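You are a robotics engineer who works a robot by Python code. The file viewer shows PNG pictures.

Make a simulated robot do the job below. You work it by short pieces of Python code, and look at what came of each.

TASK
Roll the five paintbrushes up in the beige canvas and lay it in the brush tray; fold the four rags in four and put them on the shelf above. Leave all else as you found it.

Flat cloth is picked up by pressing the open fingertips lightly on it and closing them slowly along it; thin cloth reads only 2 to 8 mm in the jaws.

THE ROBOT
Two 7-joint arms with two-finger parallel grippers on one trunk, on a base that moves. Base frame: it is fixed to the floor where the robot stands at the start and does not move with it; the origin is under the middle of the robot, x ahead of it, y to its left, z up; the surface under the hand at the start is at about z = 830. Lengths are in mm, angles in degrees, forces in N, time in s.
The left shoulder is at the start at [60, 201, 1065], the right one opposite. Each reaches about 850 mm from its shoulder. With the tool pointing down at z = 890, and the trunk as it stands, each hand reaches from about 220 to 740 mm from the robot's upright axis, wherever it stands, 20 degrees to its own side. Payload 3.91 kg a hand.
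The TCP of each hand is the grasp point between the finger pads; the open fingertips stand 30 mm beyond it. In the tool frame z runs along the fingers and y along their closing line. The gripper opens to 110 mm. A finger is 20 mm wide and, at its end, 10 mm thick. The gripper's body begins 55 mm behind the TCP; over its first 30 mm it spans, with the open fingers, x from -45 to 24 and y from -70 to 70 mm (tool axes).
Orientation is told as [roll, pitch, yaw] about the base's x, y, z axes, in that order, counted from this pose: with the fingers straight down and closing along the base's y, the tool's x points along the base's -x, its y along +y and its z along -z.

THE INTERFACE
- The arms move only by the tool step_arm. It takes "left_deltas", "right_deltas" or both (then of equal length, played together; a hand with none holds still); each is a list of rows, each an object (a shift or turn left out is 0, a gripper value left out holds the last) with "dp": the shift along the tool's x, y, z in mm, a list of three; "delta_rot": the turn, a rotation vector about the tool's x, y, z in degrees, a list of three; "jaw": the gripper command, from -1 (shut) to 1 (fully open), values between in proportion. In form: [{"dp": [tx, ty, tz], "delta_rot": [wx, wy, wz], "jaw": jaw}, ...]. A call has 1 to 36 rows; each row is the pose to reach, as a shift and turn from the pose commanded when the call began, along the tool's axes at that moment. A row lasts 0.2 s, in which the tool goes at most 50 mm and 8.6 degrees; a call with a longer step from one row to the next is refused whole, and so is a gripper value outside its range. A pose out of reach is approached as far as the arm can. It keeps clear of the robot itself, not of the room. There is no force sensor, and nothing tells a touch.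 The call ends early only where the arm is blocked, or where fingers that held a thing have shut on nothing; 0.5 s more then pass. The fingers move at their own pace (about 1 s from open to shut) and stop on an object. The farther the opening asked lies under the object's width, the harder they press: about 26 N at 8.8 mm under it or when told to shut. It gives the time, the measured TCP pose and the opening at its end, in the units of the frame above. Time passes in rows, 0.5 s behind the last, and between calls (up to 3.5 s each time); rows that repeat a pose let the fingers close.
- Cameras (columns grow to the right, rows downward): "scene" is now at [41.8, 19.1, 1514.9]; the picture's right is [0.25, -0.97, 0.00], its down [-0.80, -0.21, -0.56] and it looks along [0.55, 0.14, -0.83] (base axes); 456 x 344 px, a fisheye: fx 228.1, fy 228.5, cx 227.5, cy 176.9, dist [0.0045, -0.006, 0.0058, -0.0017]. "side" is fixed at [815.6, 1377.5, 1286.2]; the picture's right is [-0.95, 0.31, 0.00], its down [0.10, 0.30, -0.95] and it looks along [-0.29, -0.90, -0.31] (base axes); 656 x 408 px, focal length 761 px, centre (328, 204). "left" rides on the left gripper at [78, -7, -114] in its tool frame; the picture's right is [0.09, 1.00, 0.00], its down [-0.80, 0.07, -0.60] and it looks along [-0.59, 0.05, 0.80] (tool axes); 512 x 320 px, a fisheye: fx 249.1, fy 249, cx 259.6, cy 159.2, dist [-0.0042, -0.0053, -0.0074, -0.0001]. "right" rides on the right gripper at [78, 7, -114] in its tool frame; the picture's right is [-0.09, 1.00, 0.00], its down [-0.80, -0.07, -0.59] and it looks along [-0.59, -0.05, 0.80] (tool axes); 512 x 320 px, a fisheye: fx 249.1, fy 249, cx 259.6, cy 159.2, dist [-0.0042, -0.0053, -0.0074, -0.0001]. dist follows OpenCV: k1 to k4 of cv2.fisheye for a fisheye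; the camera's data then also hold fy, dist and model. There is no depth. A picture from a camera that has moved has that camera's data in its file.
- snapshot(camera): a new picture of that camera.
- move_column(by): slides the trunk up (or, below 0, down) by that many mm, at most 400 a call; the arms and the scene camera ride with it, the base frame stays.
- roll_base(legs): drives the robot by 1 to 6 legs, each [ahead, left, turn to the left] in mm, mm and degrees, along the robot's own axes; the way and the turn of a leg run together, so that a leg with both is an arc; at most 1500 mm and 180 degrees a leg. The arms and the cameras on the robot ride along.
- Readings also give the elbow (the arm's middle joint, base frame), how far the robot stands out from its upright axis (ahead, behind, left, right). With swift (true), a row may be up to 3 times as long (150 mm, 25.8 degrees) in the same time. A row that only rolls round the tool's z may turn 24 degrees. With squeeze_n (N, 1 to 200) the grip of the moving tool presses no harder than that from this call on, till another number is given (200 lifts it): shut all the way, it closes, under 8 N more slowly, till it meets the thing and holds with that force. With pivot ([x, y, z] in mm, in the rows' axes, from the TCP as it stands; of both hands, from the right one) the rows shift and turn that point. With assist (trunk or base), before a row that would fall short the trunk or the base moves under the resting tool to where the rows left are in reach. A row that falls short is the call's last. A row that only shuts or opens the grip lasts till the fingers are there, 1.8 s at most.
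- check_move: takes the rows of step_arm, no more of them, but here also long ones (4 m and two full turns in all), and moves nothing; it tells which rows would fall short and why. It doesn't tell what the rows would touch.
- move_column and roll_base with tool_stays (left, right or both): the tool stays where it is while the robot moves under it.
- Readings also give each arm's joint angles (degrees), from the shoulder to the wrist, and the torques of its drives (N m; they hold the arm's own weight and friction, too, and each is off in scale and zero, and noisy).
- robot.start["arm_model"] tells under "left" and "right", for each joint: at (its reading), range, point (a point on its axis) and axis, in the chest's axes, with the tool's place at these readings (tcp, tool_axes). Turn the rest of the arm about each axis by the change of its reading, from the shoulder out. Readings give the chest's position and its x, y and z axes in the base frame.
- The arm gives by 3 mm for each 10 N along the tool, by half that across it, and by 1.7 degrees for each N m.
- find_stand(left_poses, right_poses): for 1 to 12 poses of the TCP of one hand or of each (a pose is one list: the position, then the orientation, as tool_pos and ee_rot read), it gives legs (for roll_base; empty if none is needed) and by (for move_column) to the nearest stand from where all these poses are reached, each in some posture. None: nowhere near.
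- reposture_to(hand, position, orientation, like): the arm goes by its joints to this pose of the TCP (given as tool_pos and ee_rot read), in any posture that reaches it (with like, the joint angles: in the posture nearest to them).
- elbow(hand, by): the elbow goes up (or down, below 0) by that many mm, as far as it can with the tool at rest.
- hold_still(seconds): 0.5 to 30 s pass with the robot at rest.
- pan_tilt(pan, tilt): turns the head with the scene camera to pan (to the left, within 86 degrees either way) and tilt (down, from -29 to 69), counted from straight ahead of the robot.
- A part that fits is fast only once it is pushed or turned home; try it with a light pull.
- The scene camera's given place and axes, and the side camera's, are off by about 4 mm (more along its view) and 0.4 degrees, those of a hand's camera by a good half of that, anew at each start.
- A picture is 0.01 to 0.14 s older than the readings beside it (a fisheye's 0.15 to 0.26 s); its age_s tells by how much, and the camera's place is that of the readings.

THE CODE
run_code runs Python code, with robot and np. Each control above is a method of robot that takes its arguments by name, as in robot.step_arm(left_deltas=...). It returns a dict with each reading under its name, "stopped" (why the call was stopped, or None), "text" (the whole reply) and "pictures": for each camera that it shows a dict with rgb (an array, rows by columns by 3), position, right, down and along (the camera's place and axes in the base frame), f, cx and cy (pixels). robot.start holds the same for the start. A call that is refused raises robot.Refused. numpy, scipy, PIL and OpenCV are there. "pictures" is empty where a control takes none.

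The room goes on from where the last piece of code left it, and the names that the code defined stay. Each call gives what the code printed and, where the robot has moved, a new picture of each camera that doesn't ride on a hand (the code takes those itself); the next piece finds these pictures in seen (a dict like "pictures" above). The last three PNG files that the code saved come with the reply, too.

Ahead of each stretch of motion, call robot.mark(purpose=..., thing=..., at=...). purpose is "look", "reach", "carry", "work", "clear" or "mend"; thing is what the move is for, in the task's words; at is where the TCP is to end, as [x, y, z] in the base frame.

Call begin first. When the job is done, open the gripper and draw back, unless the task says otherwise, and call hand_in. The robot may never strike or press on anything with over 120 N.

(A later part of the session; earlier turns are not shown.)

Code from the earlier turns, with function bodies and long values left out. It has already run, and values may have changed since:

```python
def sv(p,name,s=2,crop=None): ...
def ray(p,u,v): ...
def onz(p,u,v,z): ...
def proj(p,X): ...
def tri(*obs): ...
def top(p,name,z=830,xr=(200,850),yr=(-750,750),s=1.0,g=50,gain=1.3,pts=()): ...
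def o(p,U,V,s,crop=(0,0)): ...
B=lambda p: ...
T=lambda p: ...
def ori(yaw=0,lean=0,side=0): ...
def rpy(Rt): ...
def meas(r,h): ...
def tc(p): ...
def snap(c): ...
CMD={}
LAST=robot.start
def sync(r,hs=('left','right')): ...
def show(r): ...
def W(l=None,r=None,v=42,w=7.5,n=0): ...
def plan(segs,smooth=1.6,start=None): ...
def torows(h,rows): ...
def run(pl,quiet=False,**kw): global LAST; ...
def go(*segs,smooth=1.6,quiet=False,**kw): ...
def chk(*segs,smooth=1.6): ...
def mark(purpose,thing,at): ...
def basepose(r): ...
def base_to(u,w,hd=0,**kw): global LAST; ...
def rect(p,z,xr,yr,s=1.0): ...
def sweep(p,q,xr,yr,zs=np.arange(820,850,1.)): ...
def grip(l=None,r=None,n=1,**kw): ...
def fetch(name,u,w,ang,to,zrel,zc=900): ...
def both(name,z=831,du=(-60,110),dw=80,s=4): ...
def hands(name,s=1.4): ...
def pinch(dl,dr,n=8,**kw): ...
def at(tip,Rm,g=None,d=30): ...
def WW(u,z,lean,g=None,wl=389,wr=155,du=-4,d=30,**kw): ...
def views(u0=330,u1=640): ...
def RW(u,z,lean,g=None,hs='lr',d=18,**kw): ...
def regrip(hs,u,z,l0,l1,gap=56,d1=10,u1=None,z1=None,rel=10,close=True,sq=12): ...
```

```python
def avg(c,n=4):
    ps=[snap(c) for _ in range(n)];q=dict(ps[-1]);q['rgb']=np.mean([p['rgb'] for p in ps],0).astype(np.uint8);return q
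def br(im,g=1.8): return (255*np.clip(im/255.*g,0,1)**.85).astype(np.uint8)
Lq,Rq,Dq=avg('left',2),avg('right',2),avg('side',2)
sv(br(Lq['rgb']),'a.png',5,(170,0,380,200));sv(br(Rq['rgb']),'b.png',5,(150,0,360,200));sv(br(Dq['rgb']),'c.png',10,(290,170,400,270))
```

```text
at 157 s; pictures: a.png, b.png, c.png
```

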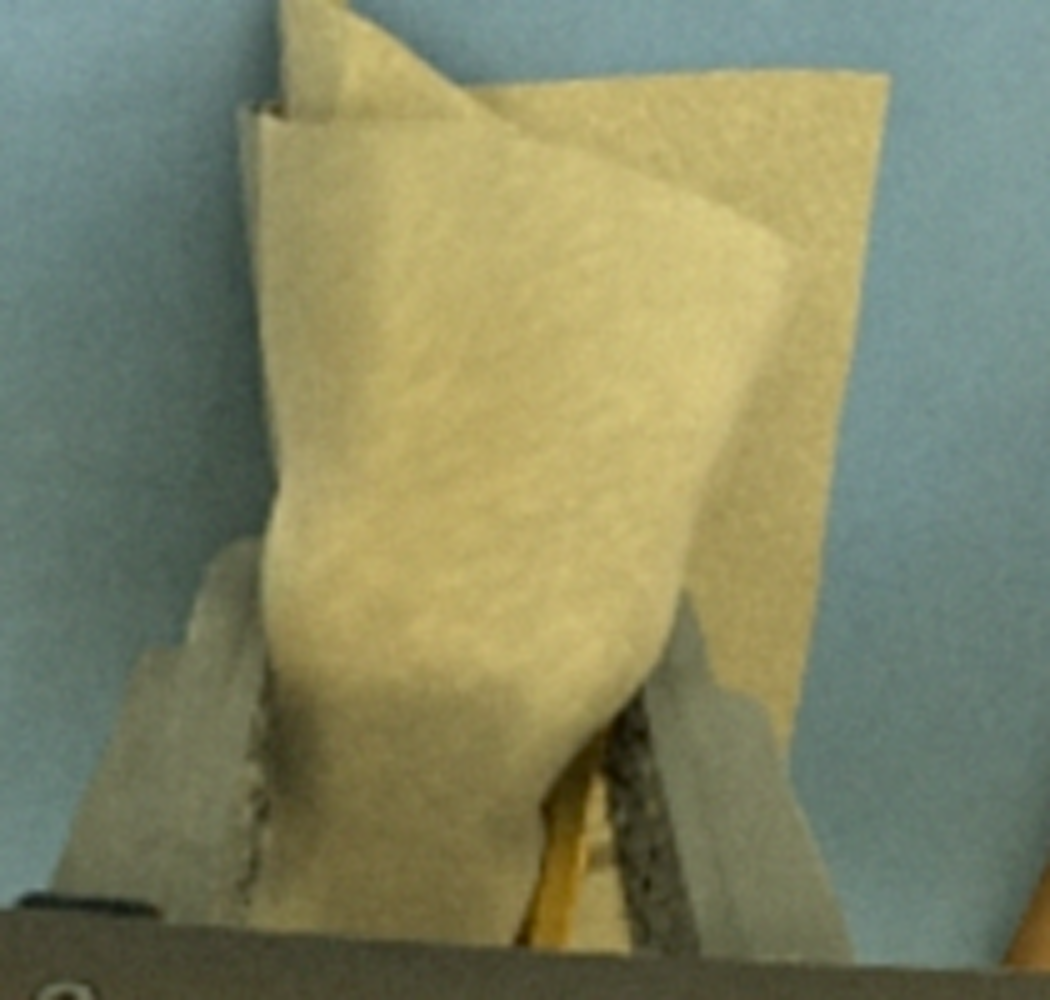

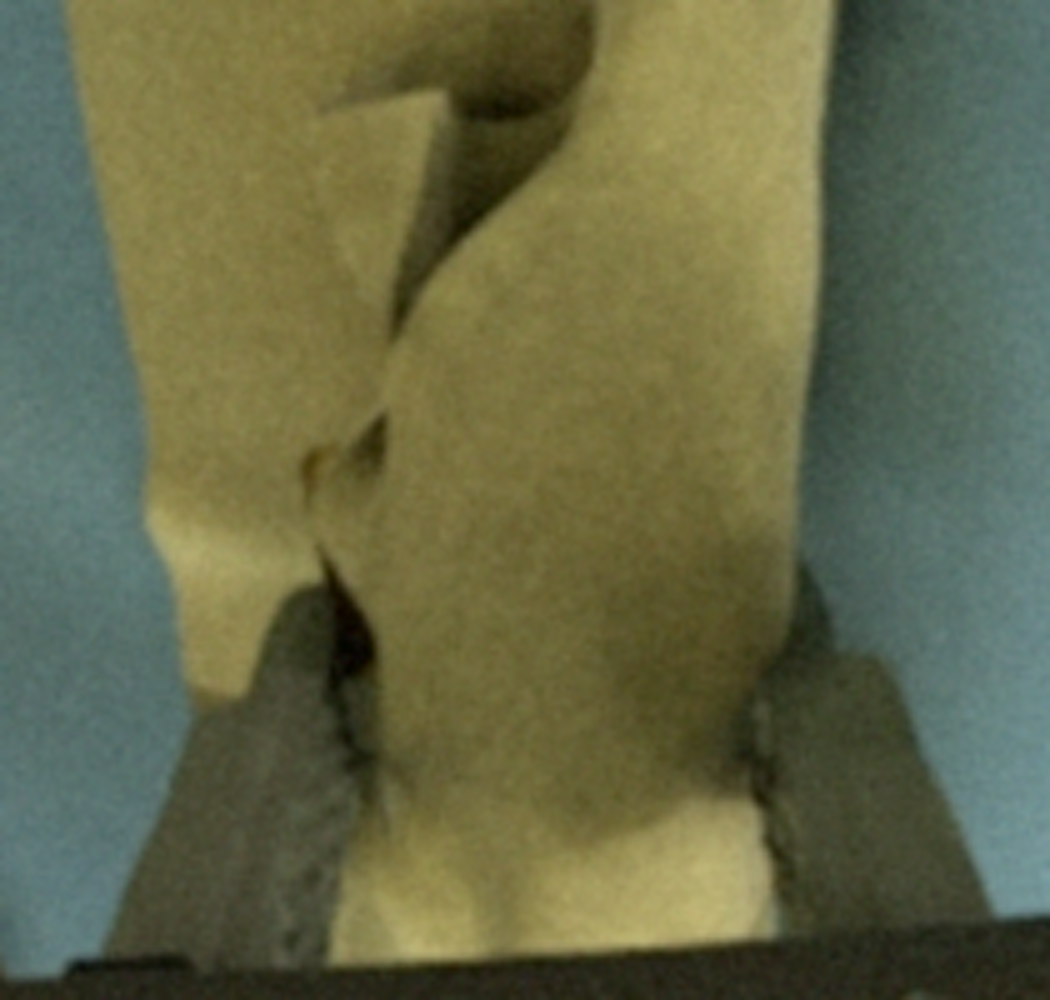

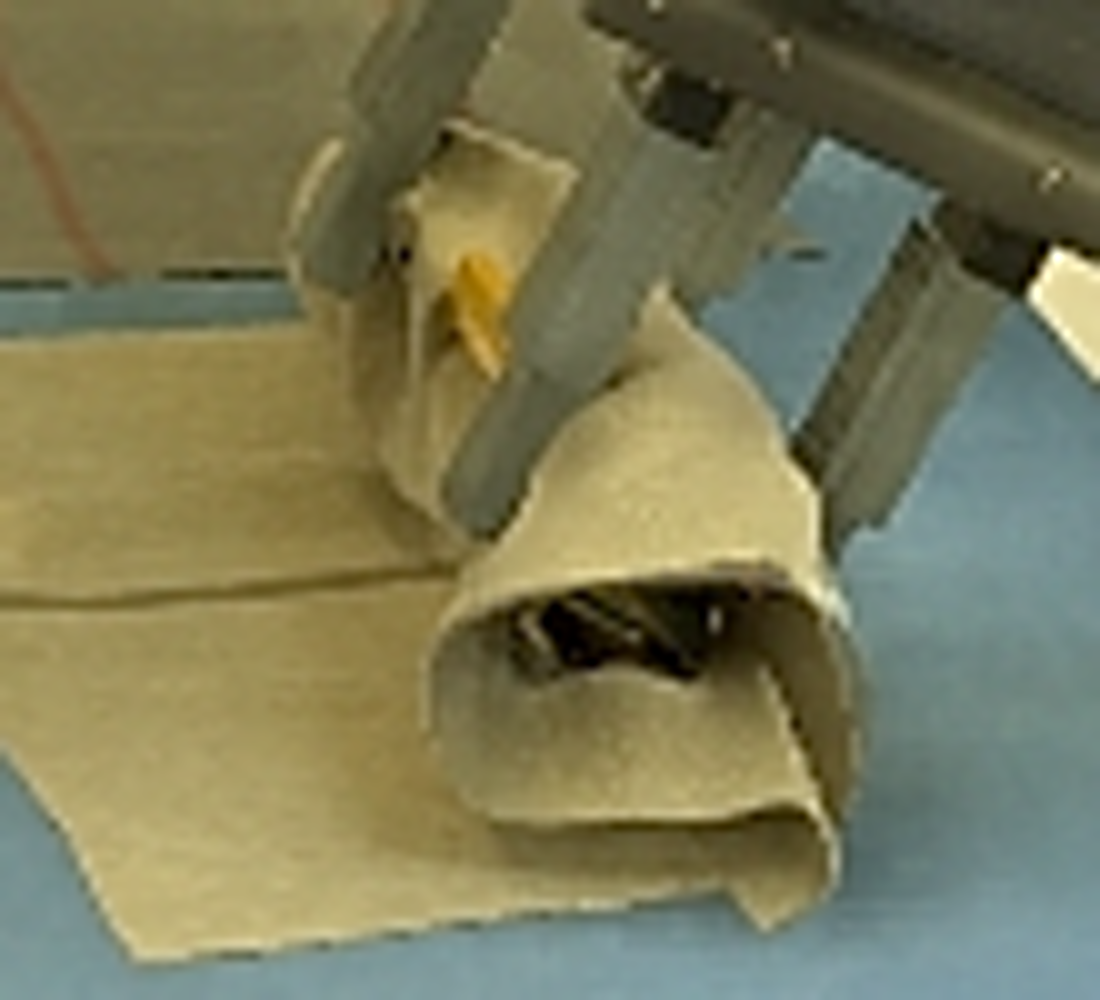

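```python
mark('work','beige canvas',[394,333,878])
go(RW(381,866,10,d=16,w=6.5),RW(380,870,62,d=16,w=6.5),smooth=1.4,squeeze_n=6)
def views2():
    Lq,Rq,Dq=snap('left'),snap('right'),snap('side')
    sv(br(np.hstack([Lq['rgb'][0:200,120:420],Rq['rgb'][0:200,100:400]]),1.6),'b.png',2.4);sv(br(Dq['rgb'],1.6),'c.png',7,(260,165,410,280))
    top(snap('scene'),'a.png',850,(290,520),(80,460),2.4,20)
views2()
```

```text
t=161.1 stopped=None
 l p=[394.1 332.3 877.9] err=[ 0.  -0.7  0.4] aerr=0.3 gap=39.3 q=[-2, 74, 22, 69, -12, 104, -53] el=[ 395.  517. 1154.]
 r p=[392.1 205.6 877.7] err=[-1.1 -1.4  0.2] aerr=0.3 gap=46.8 q=[2, 70, 18, 74, -12, 103, -57] el=[ 390.   42. 1170.]
at 164 s; pictures: scene, side, b.png, c.png, a.png
```

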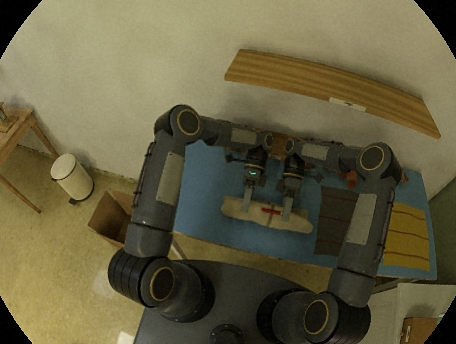

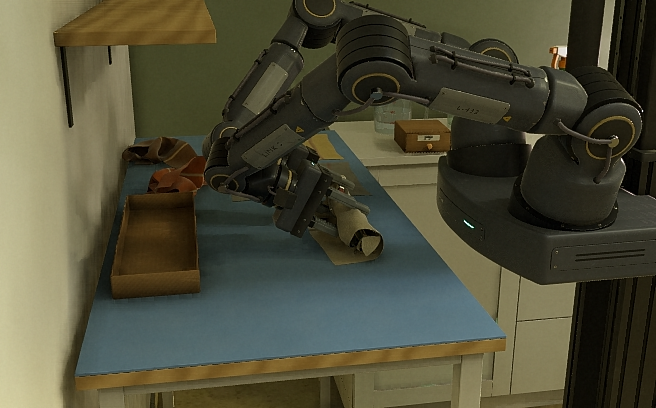

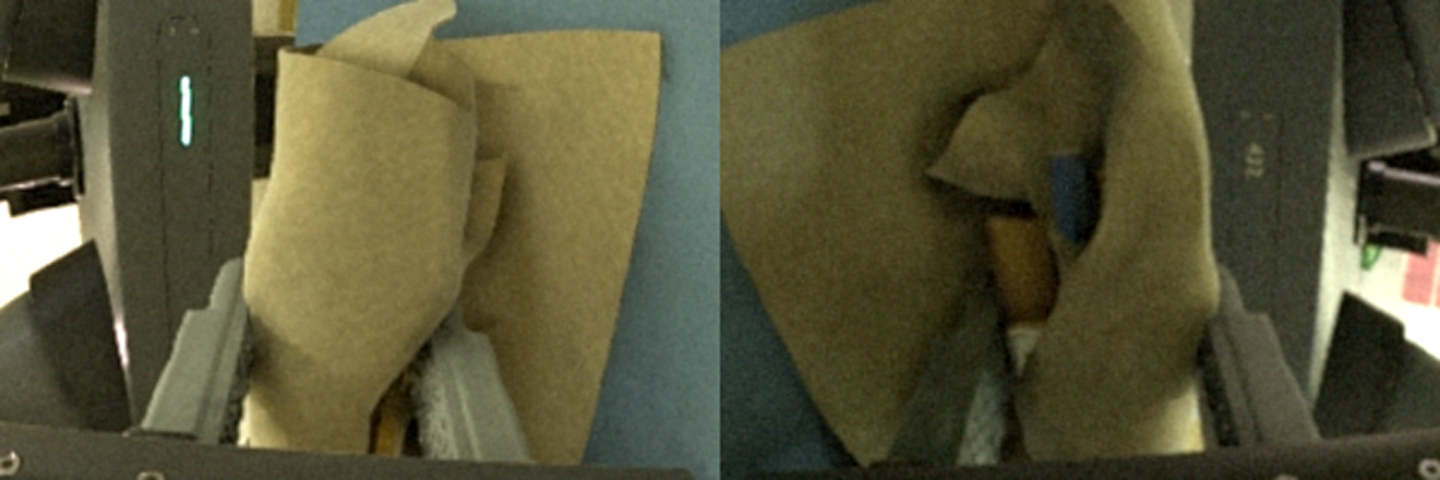

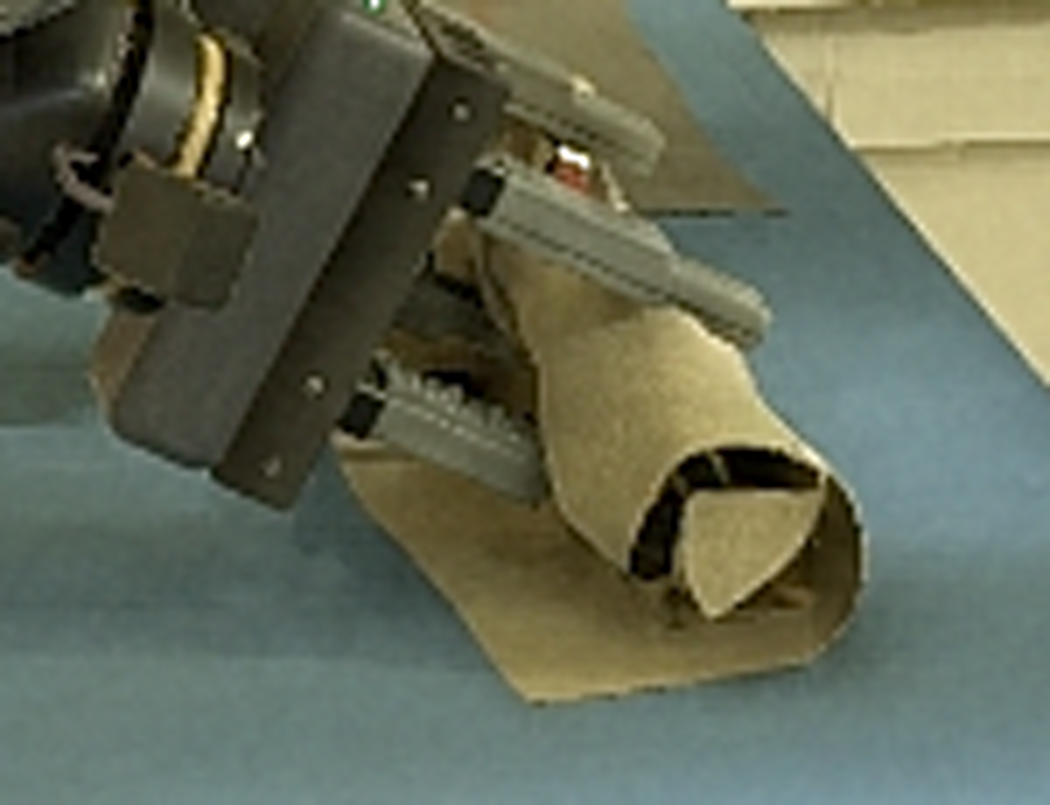

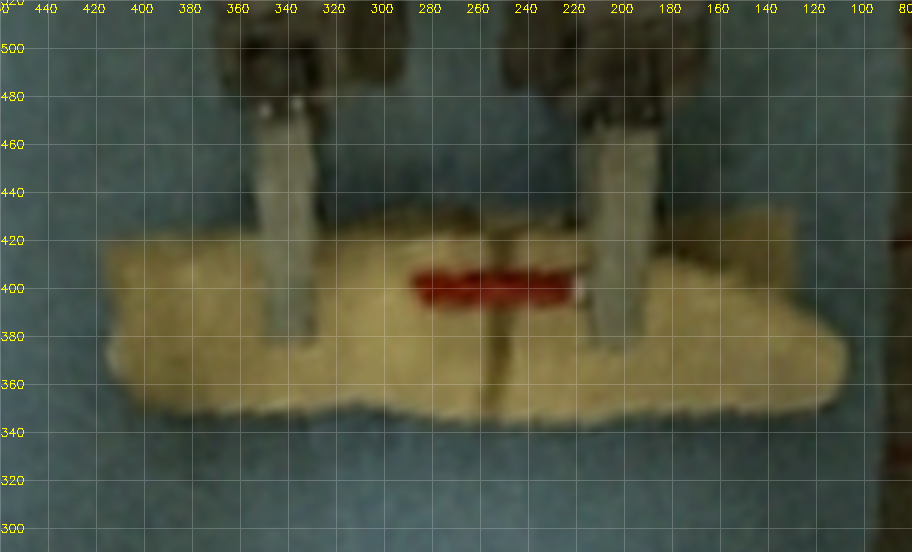

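```python
mark('mend','beige canvas',[440,333,925])
a=np.radians(62);up=np.array([-np.cos(a),0,np.sin(a)])
pl={}
for h in('left','right'):
    p,Rm,_=CMD[h];g=LAST[h+'_finger_gap']+14
    pl[h]=[(p+up*2.5,Rm,g),(p+up*5,Rm,g)]
run(pl,quiet=True)
go(RW(378,874,62,None,d=66,v=18),RW(382,878,25,None,d=80,w=8),smooth=1.3)
views2()
```

```text
t=167.7 stopped=None
 l p=[415.4 332.2 951.2] err=[-0.4 -0.8  0.7] aerr=0.3 gap=53.3 q=[-7, 49, 24, 89, -22, 80, -48] el=[ 321.  541. 1285.]
 r p=[413.6 205.8 951.2] err=[-1.2 -1.2  0.7] aerr=0.3 gap=60.6 q=[-3, 44, 20, 93, -22, 78, -52] el=[ 306.   19. 1299.]
at 168 s; pictures: scene, side, b.png, c.png, a.png
```

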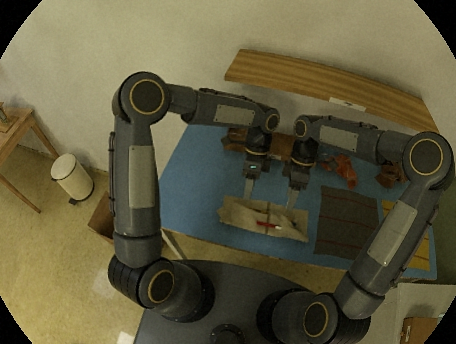

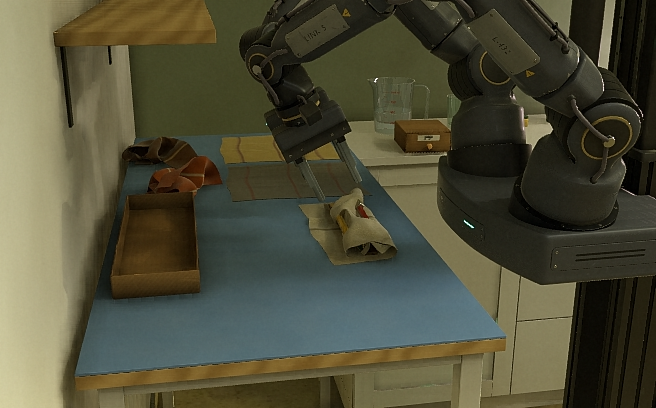

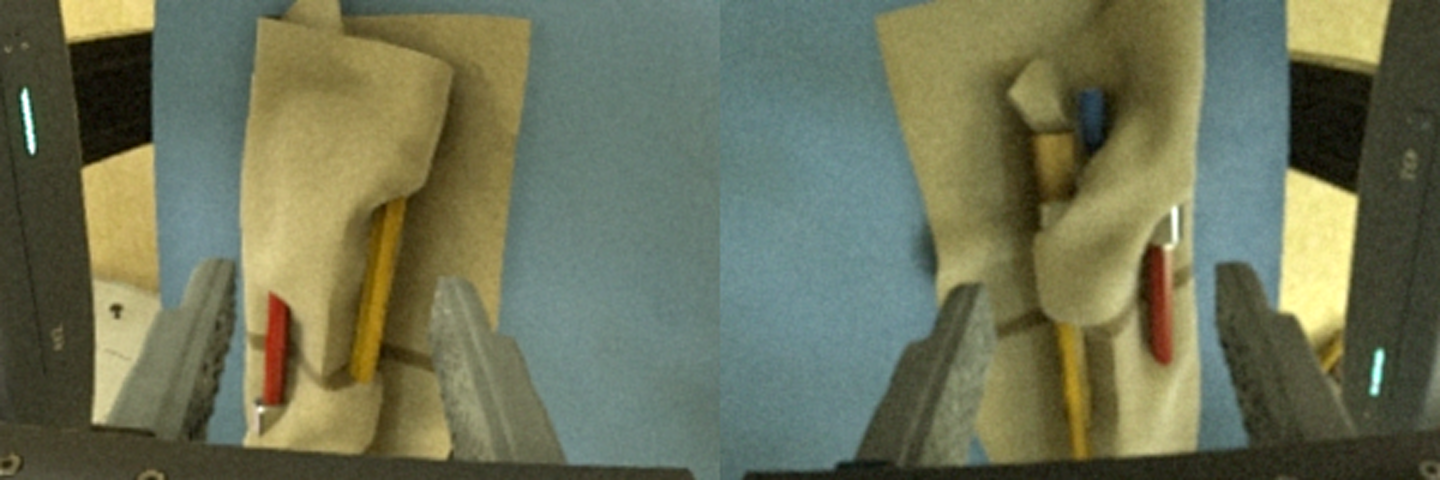

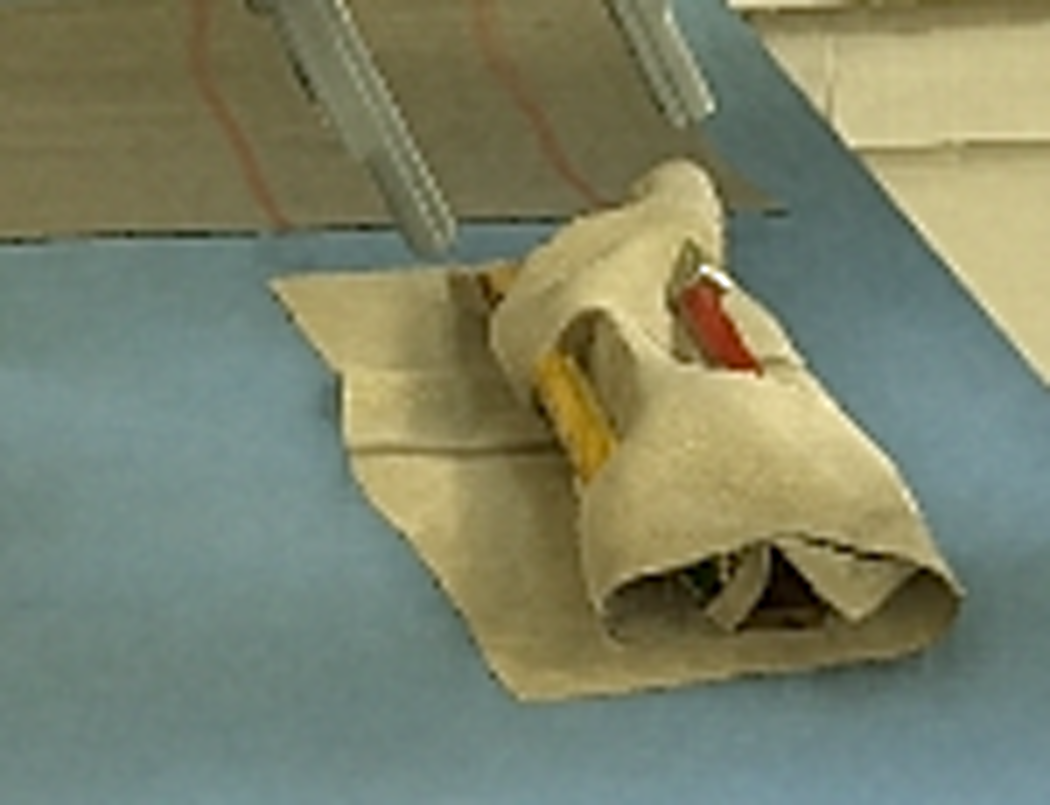

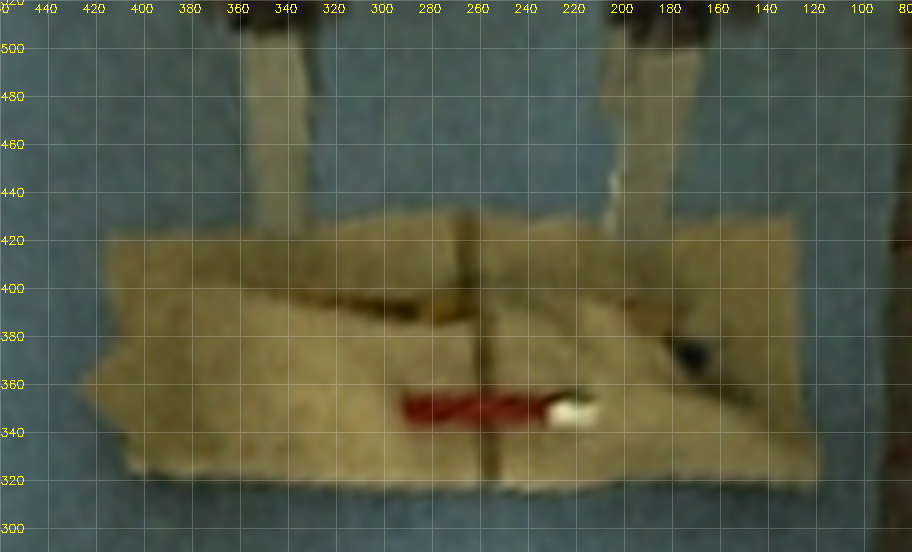

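```python
mark('mend','beige canvas',[414,383,895])
s1=[W(l=([415,375,935],ori(-45,10),50),r=([415,170,935],ori(45,10),50),w=8.2),W(l=([414,383,897],ori(0),44),r=([416,160,897],ori(0),44),w=8.2)]
chk(*s1);go(*s1)
both('a.png',832,(-110,50),80,4);hands('b.png');sv(br(snap('side')['rgb'],1.6),'c.png',7,(270,165,420,280))
```

```text
14 rows: every row is in reach
t=171.4 stopped=None
 l p=[412.7 382.7 897.9] err=[-1.3 -0.3  0.9] aerr=0.2 gap=44.2 q=[-23, 37, -5, 113, -26, 39, 40] el=[ 259.  511. 1344.]
 r p=[414.6 158.4 897.8] err=[-1.4 -1.6  0.8] aerr=0.2 gap=45.8 q=[-20, 34, -8, 115, -25, 38, 33] el=[ 250.   54. 1349.]
at 171 s; pictures: scene, side, a.png, b.png, c.png
```

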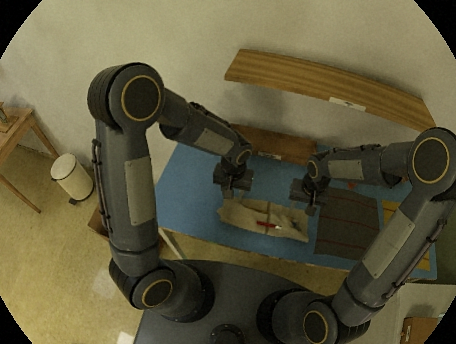

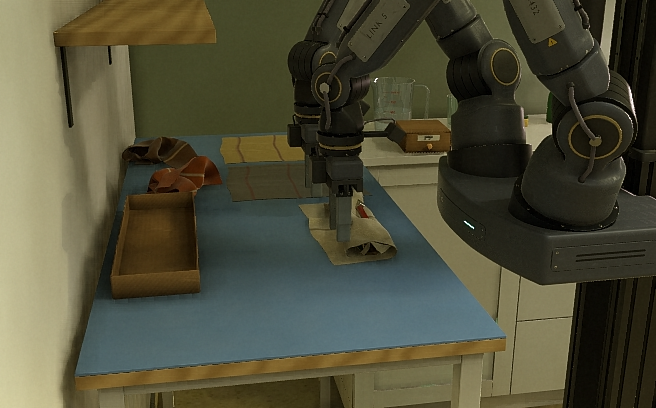

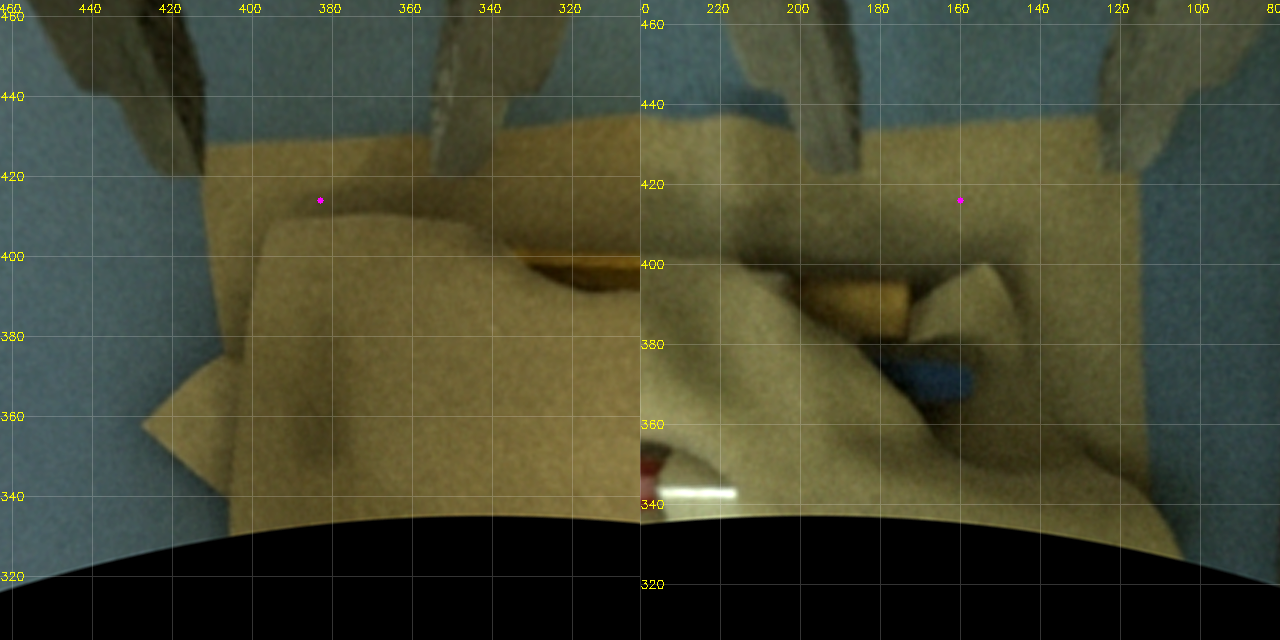

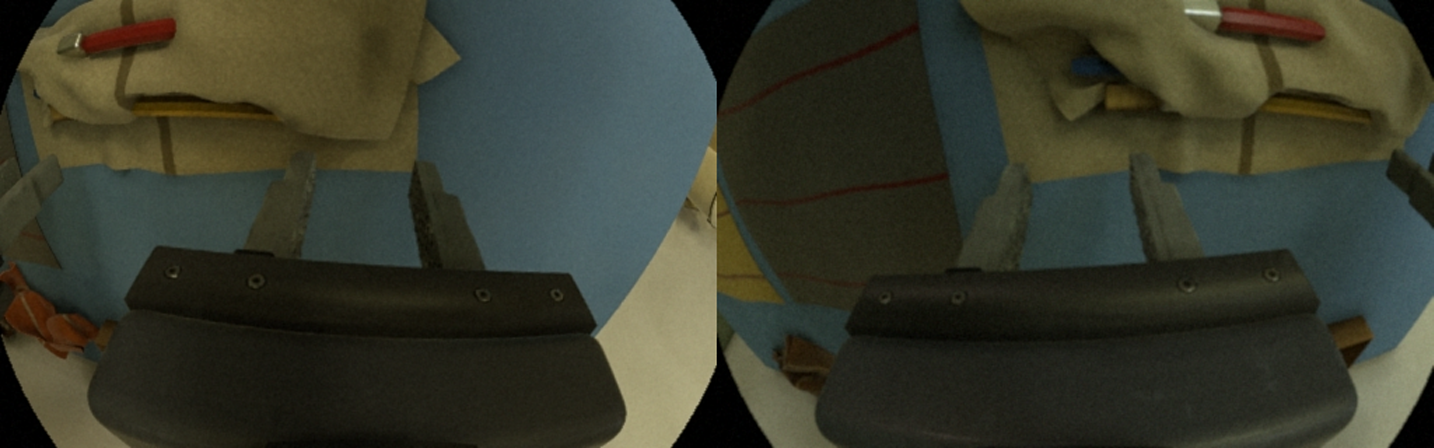

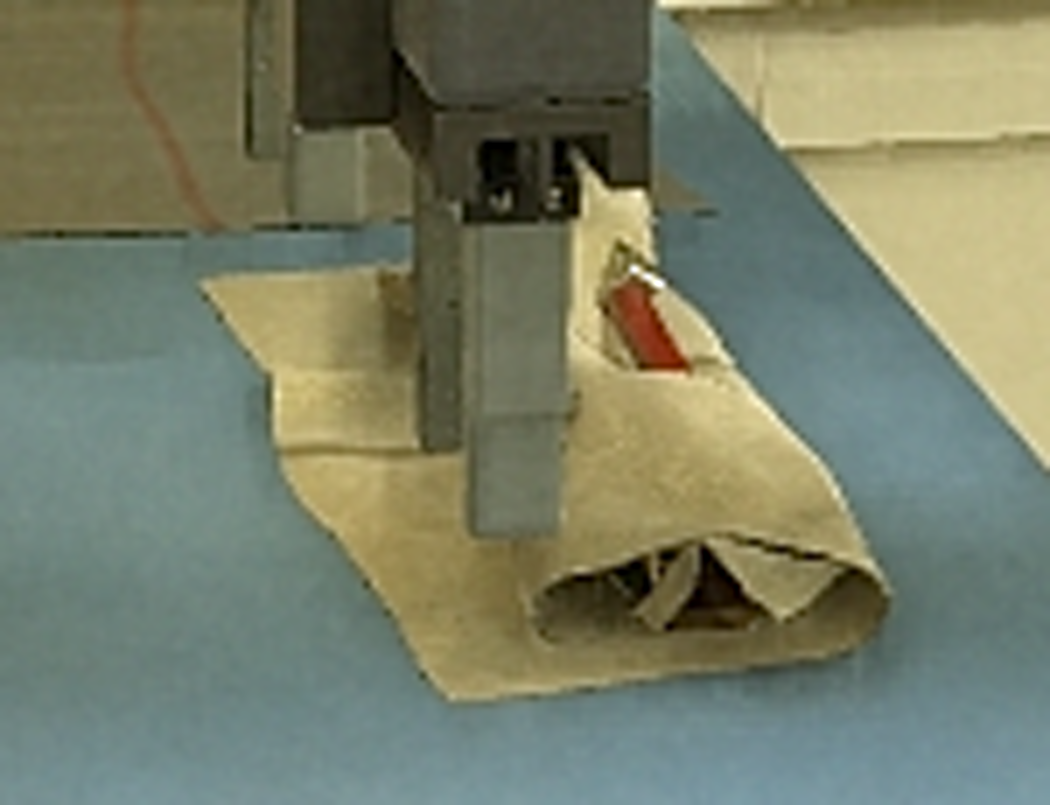

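```python
mark('mend','beige canvas',[421,378,859])
go(W(l=([421,378,872],),r=([424,151,872],),v=22),W(l=([421,378,859],),r=([424,151,859],),v=10),smooth=1.2,squeeze_n=200)
r=pinch([0,0,0],[0,0,0])
hands('a.png')
assert r['left_finger_gap']>1 and r['right_finger_gap']>1
mark('mend','beige canvas',[510,376,915])
go(W(l=([440,377,868],),r=([443,152,868],),v=14),W(l=([505,376,885],),r=([507,153,885],),v=16),W(l=([512,376,915],),r=([513,153,915],),v=12))
hands('b.png');sv(br(snap('side')['rgb'],1.6),'c.png',6,(250,160,420,280))
```

```text
t=172.7 stopped=None
 l p=[420.2 377.5 861.2] err=[-0.8 -0.5  2.2] aerr=0.3 gap=44.2 q=[-22, 44, -6, 111, -27, 34, 41] el=[ 286.  494. 1324.]
 r p=[423.3 149.8 861.3] err=[-0.7 -1.2  2.3] aerr=0.1 gap=42.9 q=[-17, 40, -10, 114, -26, 32, 32] el=[ 279.   60. 1330.]
t=182.4 stopped=None
 l p=[420.7 375.2 861.3] err=[-0.3 -2.8  2.3] aerr=0.5 gap=7.5 q=[-22, 44, -6, 111, -27, 34, 41] el=[ 286.  494. 1324.]
 r p=[423.6 152.4 861.3] err=[-0.4  1.4  2.3] aerr=0.6 gap=2.1 q=[-17, 40, -9, 114, -26, 32, 32] el=[ 280.   60. 1330.]
t=184.8 stopped=None
 l p=[511.2 373.1 915.7] err=[-0.8 -2.9  0.7] aerr=0.3 gap=1.8 q=[-18, 46, -2, 90, -22, 52, 31] el=[ 299.  503. 1313.]
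 r p=[512.2 153.9 914.6] err=[-0.8  0.9 -0.4] aerr=0.5 gap=2.1 q=[-14, 42, -5, 93, -21, 50, 24] el=[ 291.   53. 1320.]
at 186 s; pictures: scene, side, a.png, b.png, c.png
```

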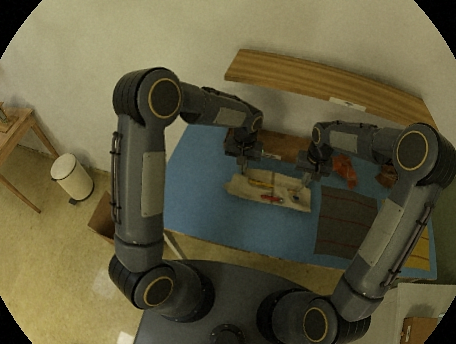

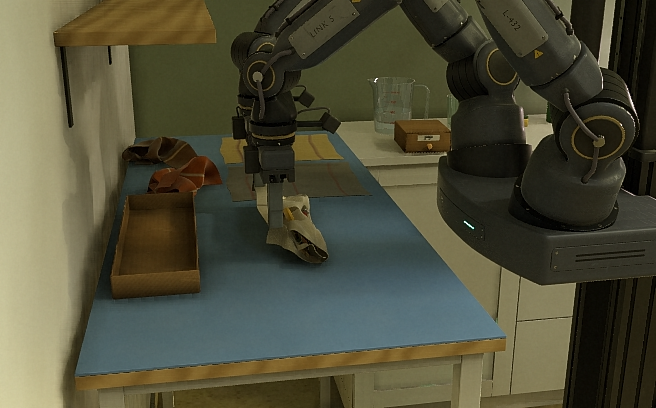

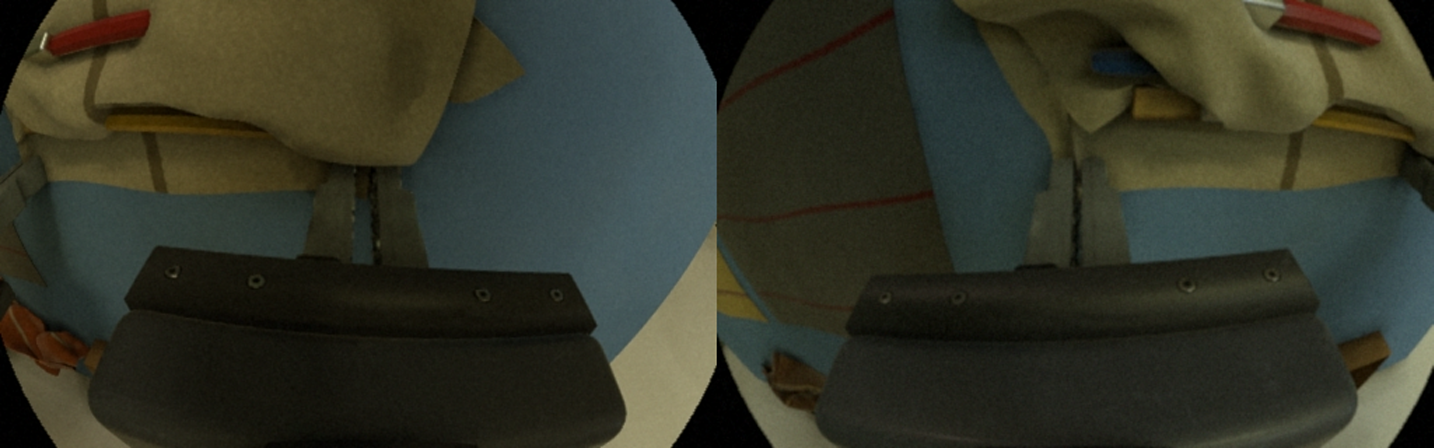

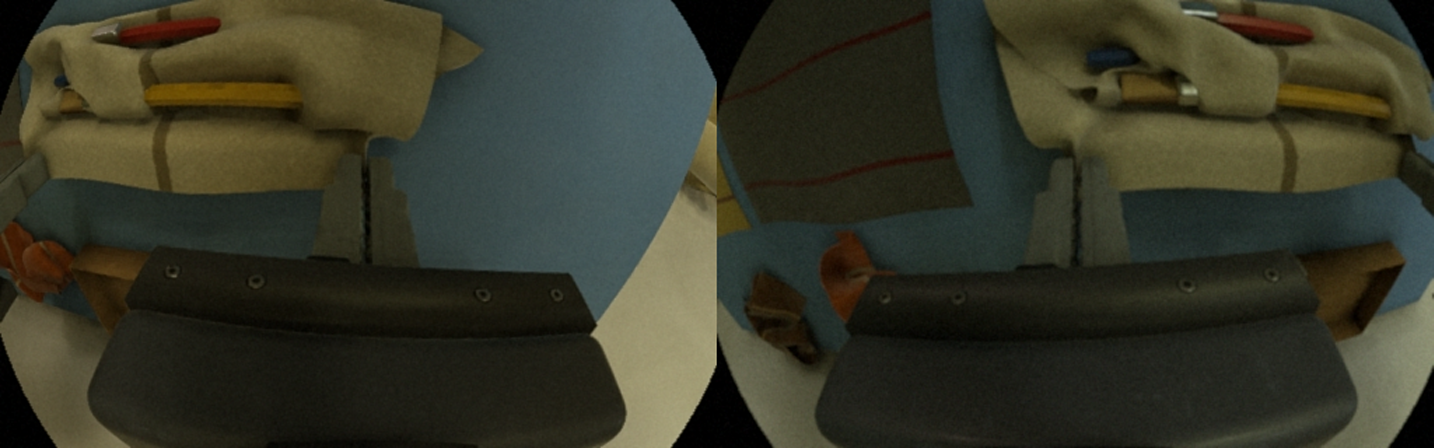

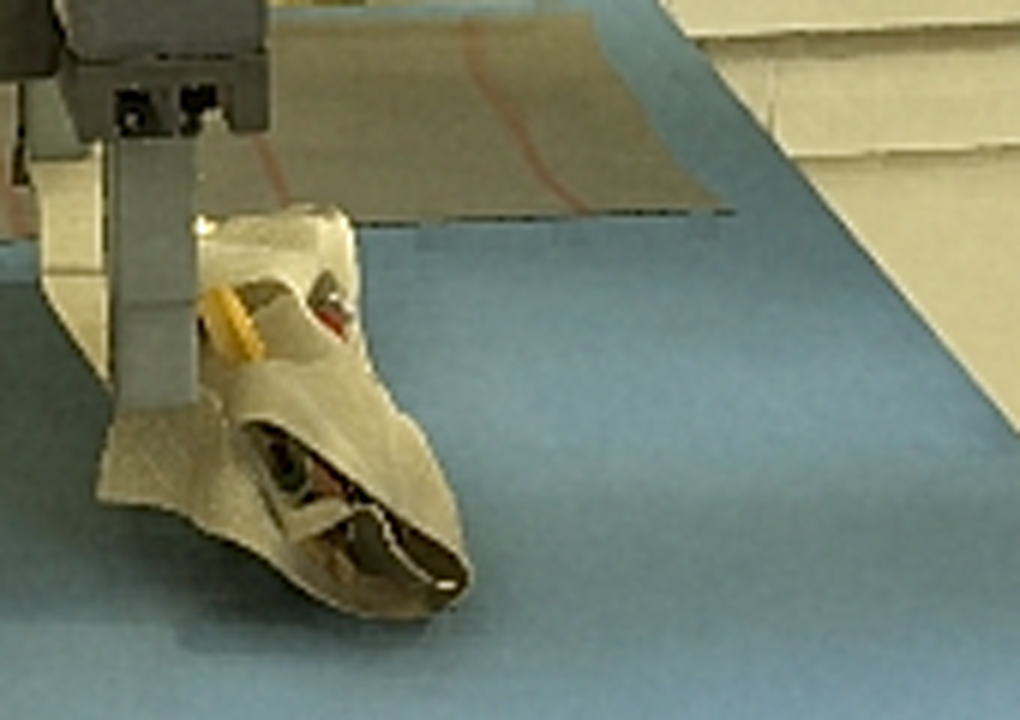

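```python
mark('mend','beige canvas',[505,368,1030])
go(W(l=([510,368,935],),r=([511,160,935],),v=12),W(l=([503,368,1030],),r=([504,160,1030],),v=14))
def views3(crop=(220,90,430,290),s=4.5):
    sv(br(np.hstack([snap('left')['rgb'],snap('right')['rgb']]),1.4),'b.png',1.4);sv(br(snap('side')['rgb'],1.5),'c.png',s,crop);sv(br(snap('scene')['rgb'],1.5),'a.png',6,(190,130,350,260))
views3()
```

```text
t=188.5 stopped=None
 l p=[ 502.9  367.2 1031. ] err=[-0.1 -0.8  1. ] aerr=0.2 gap=1.8 q=[-23, 36, 0, 85, -20, 69, 31] el=[ 250.  515. 1349.]
 r p=[ 503.2  159.3 1031. ] err=[-0.8 -0.7  1. ] aerr=0.3 gap=2.1 q=[-18, 31, -4, 88, -19, 68, 24] el=[ 237.   42. 1356.]
at 191 s; pictures: scene, side, b.png, c.png, a.png
```

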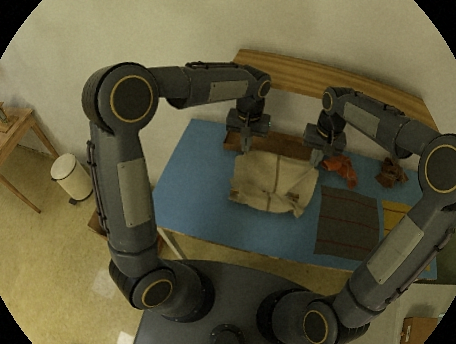

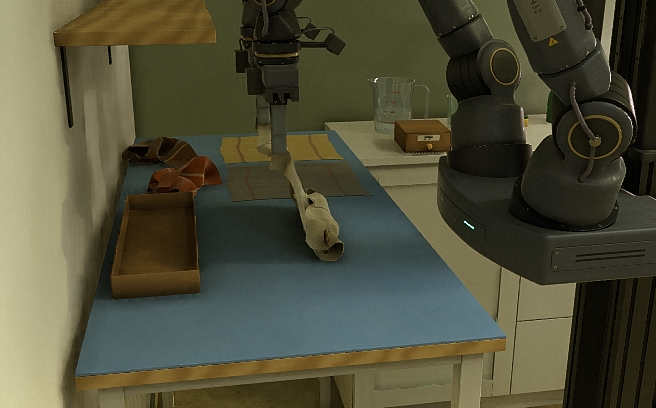

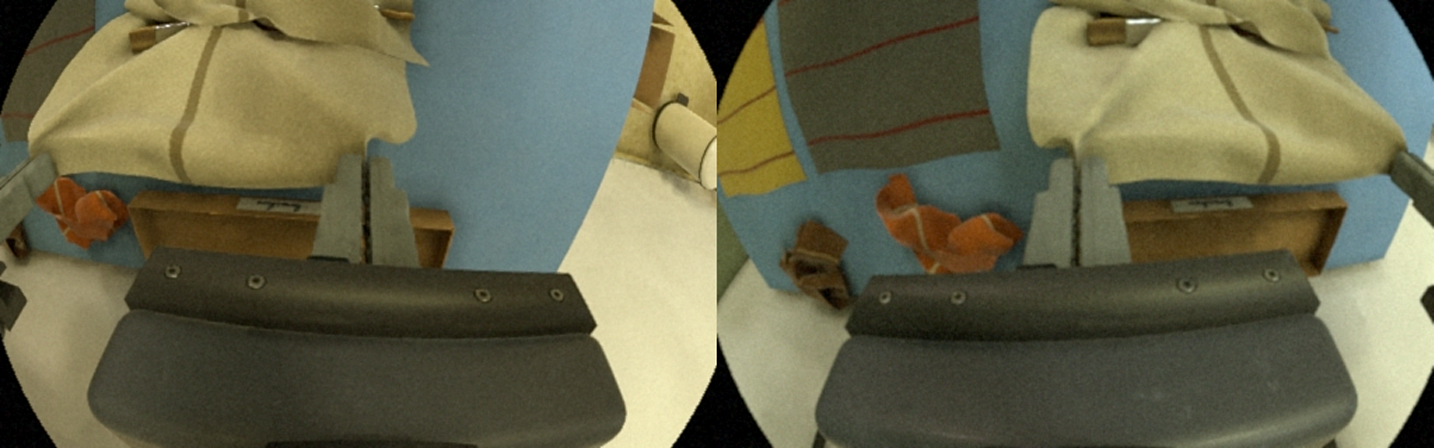

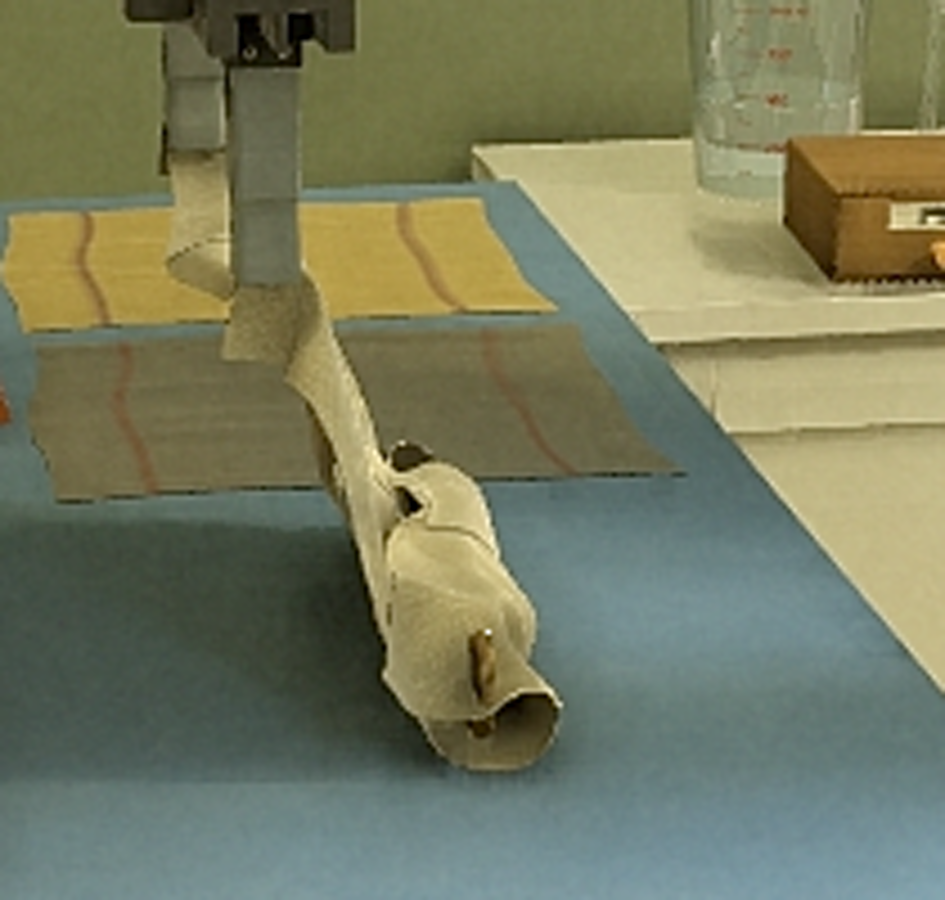

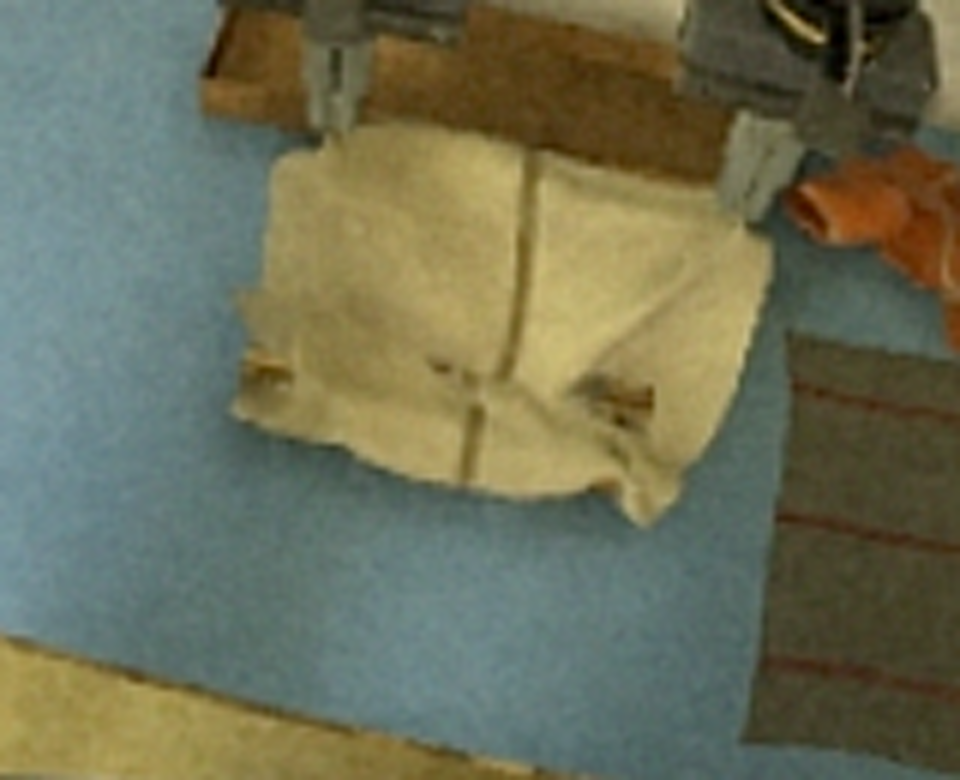

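```python
Lq,Rq,Dq,Sq=snap('left'),snap('right'),snap('side'),snap('scene')
sv(br(np.vstack([Lq['rgb'][0:90,40:340],Rq['rgb'][0:90,190:490]]),1.4),'b.png',5)
sv(br(Dq['rgb'],1.6),'c.png',10,(270,170,370,275));sv(br(Sq['rgb'],1.5),'a.png',12,(220,165,325,225))
```

```text
at 191 s; pictures: b.png, c.png, a.png
```

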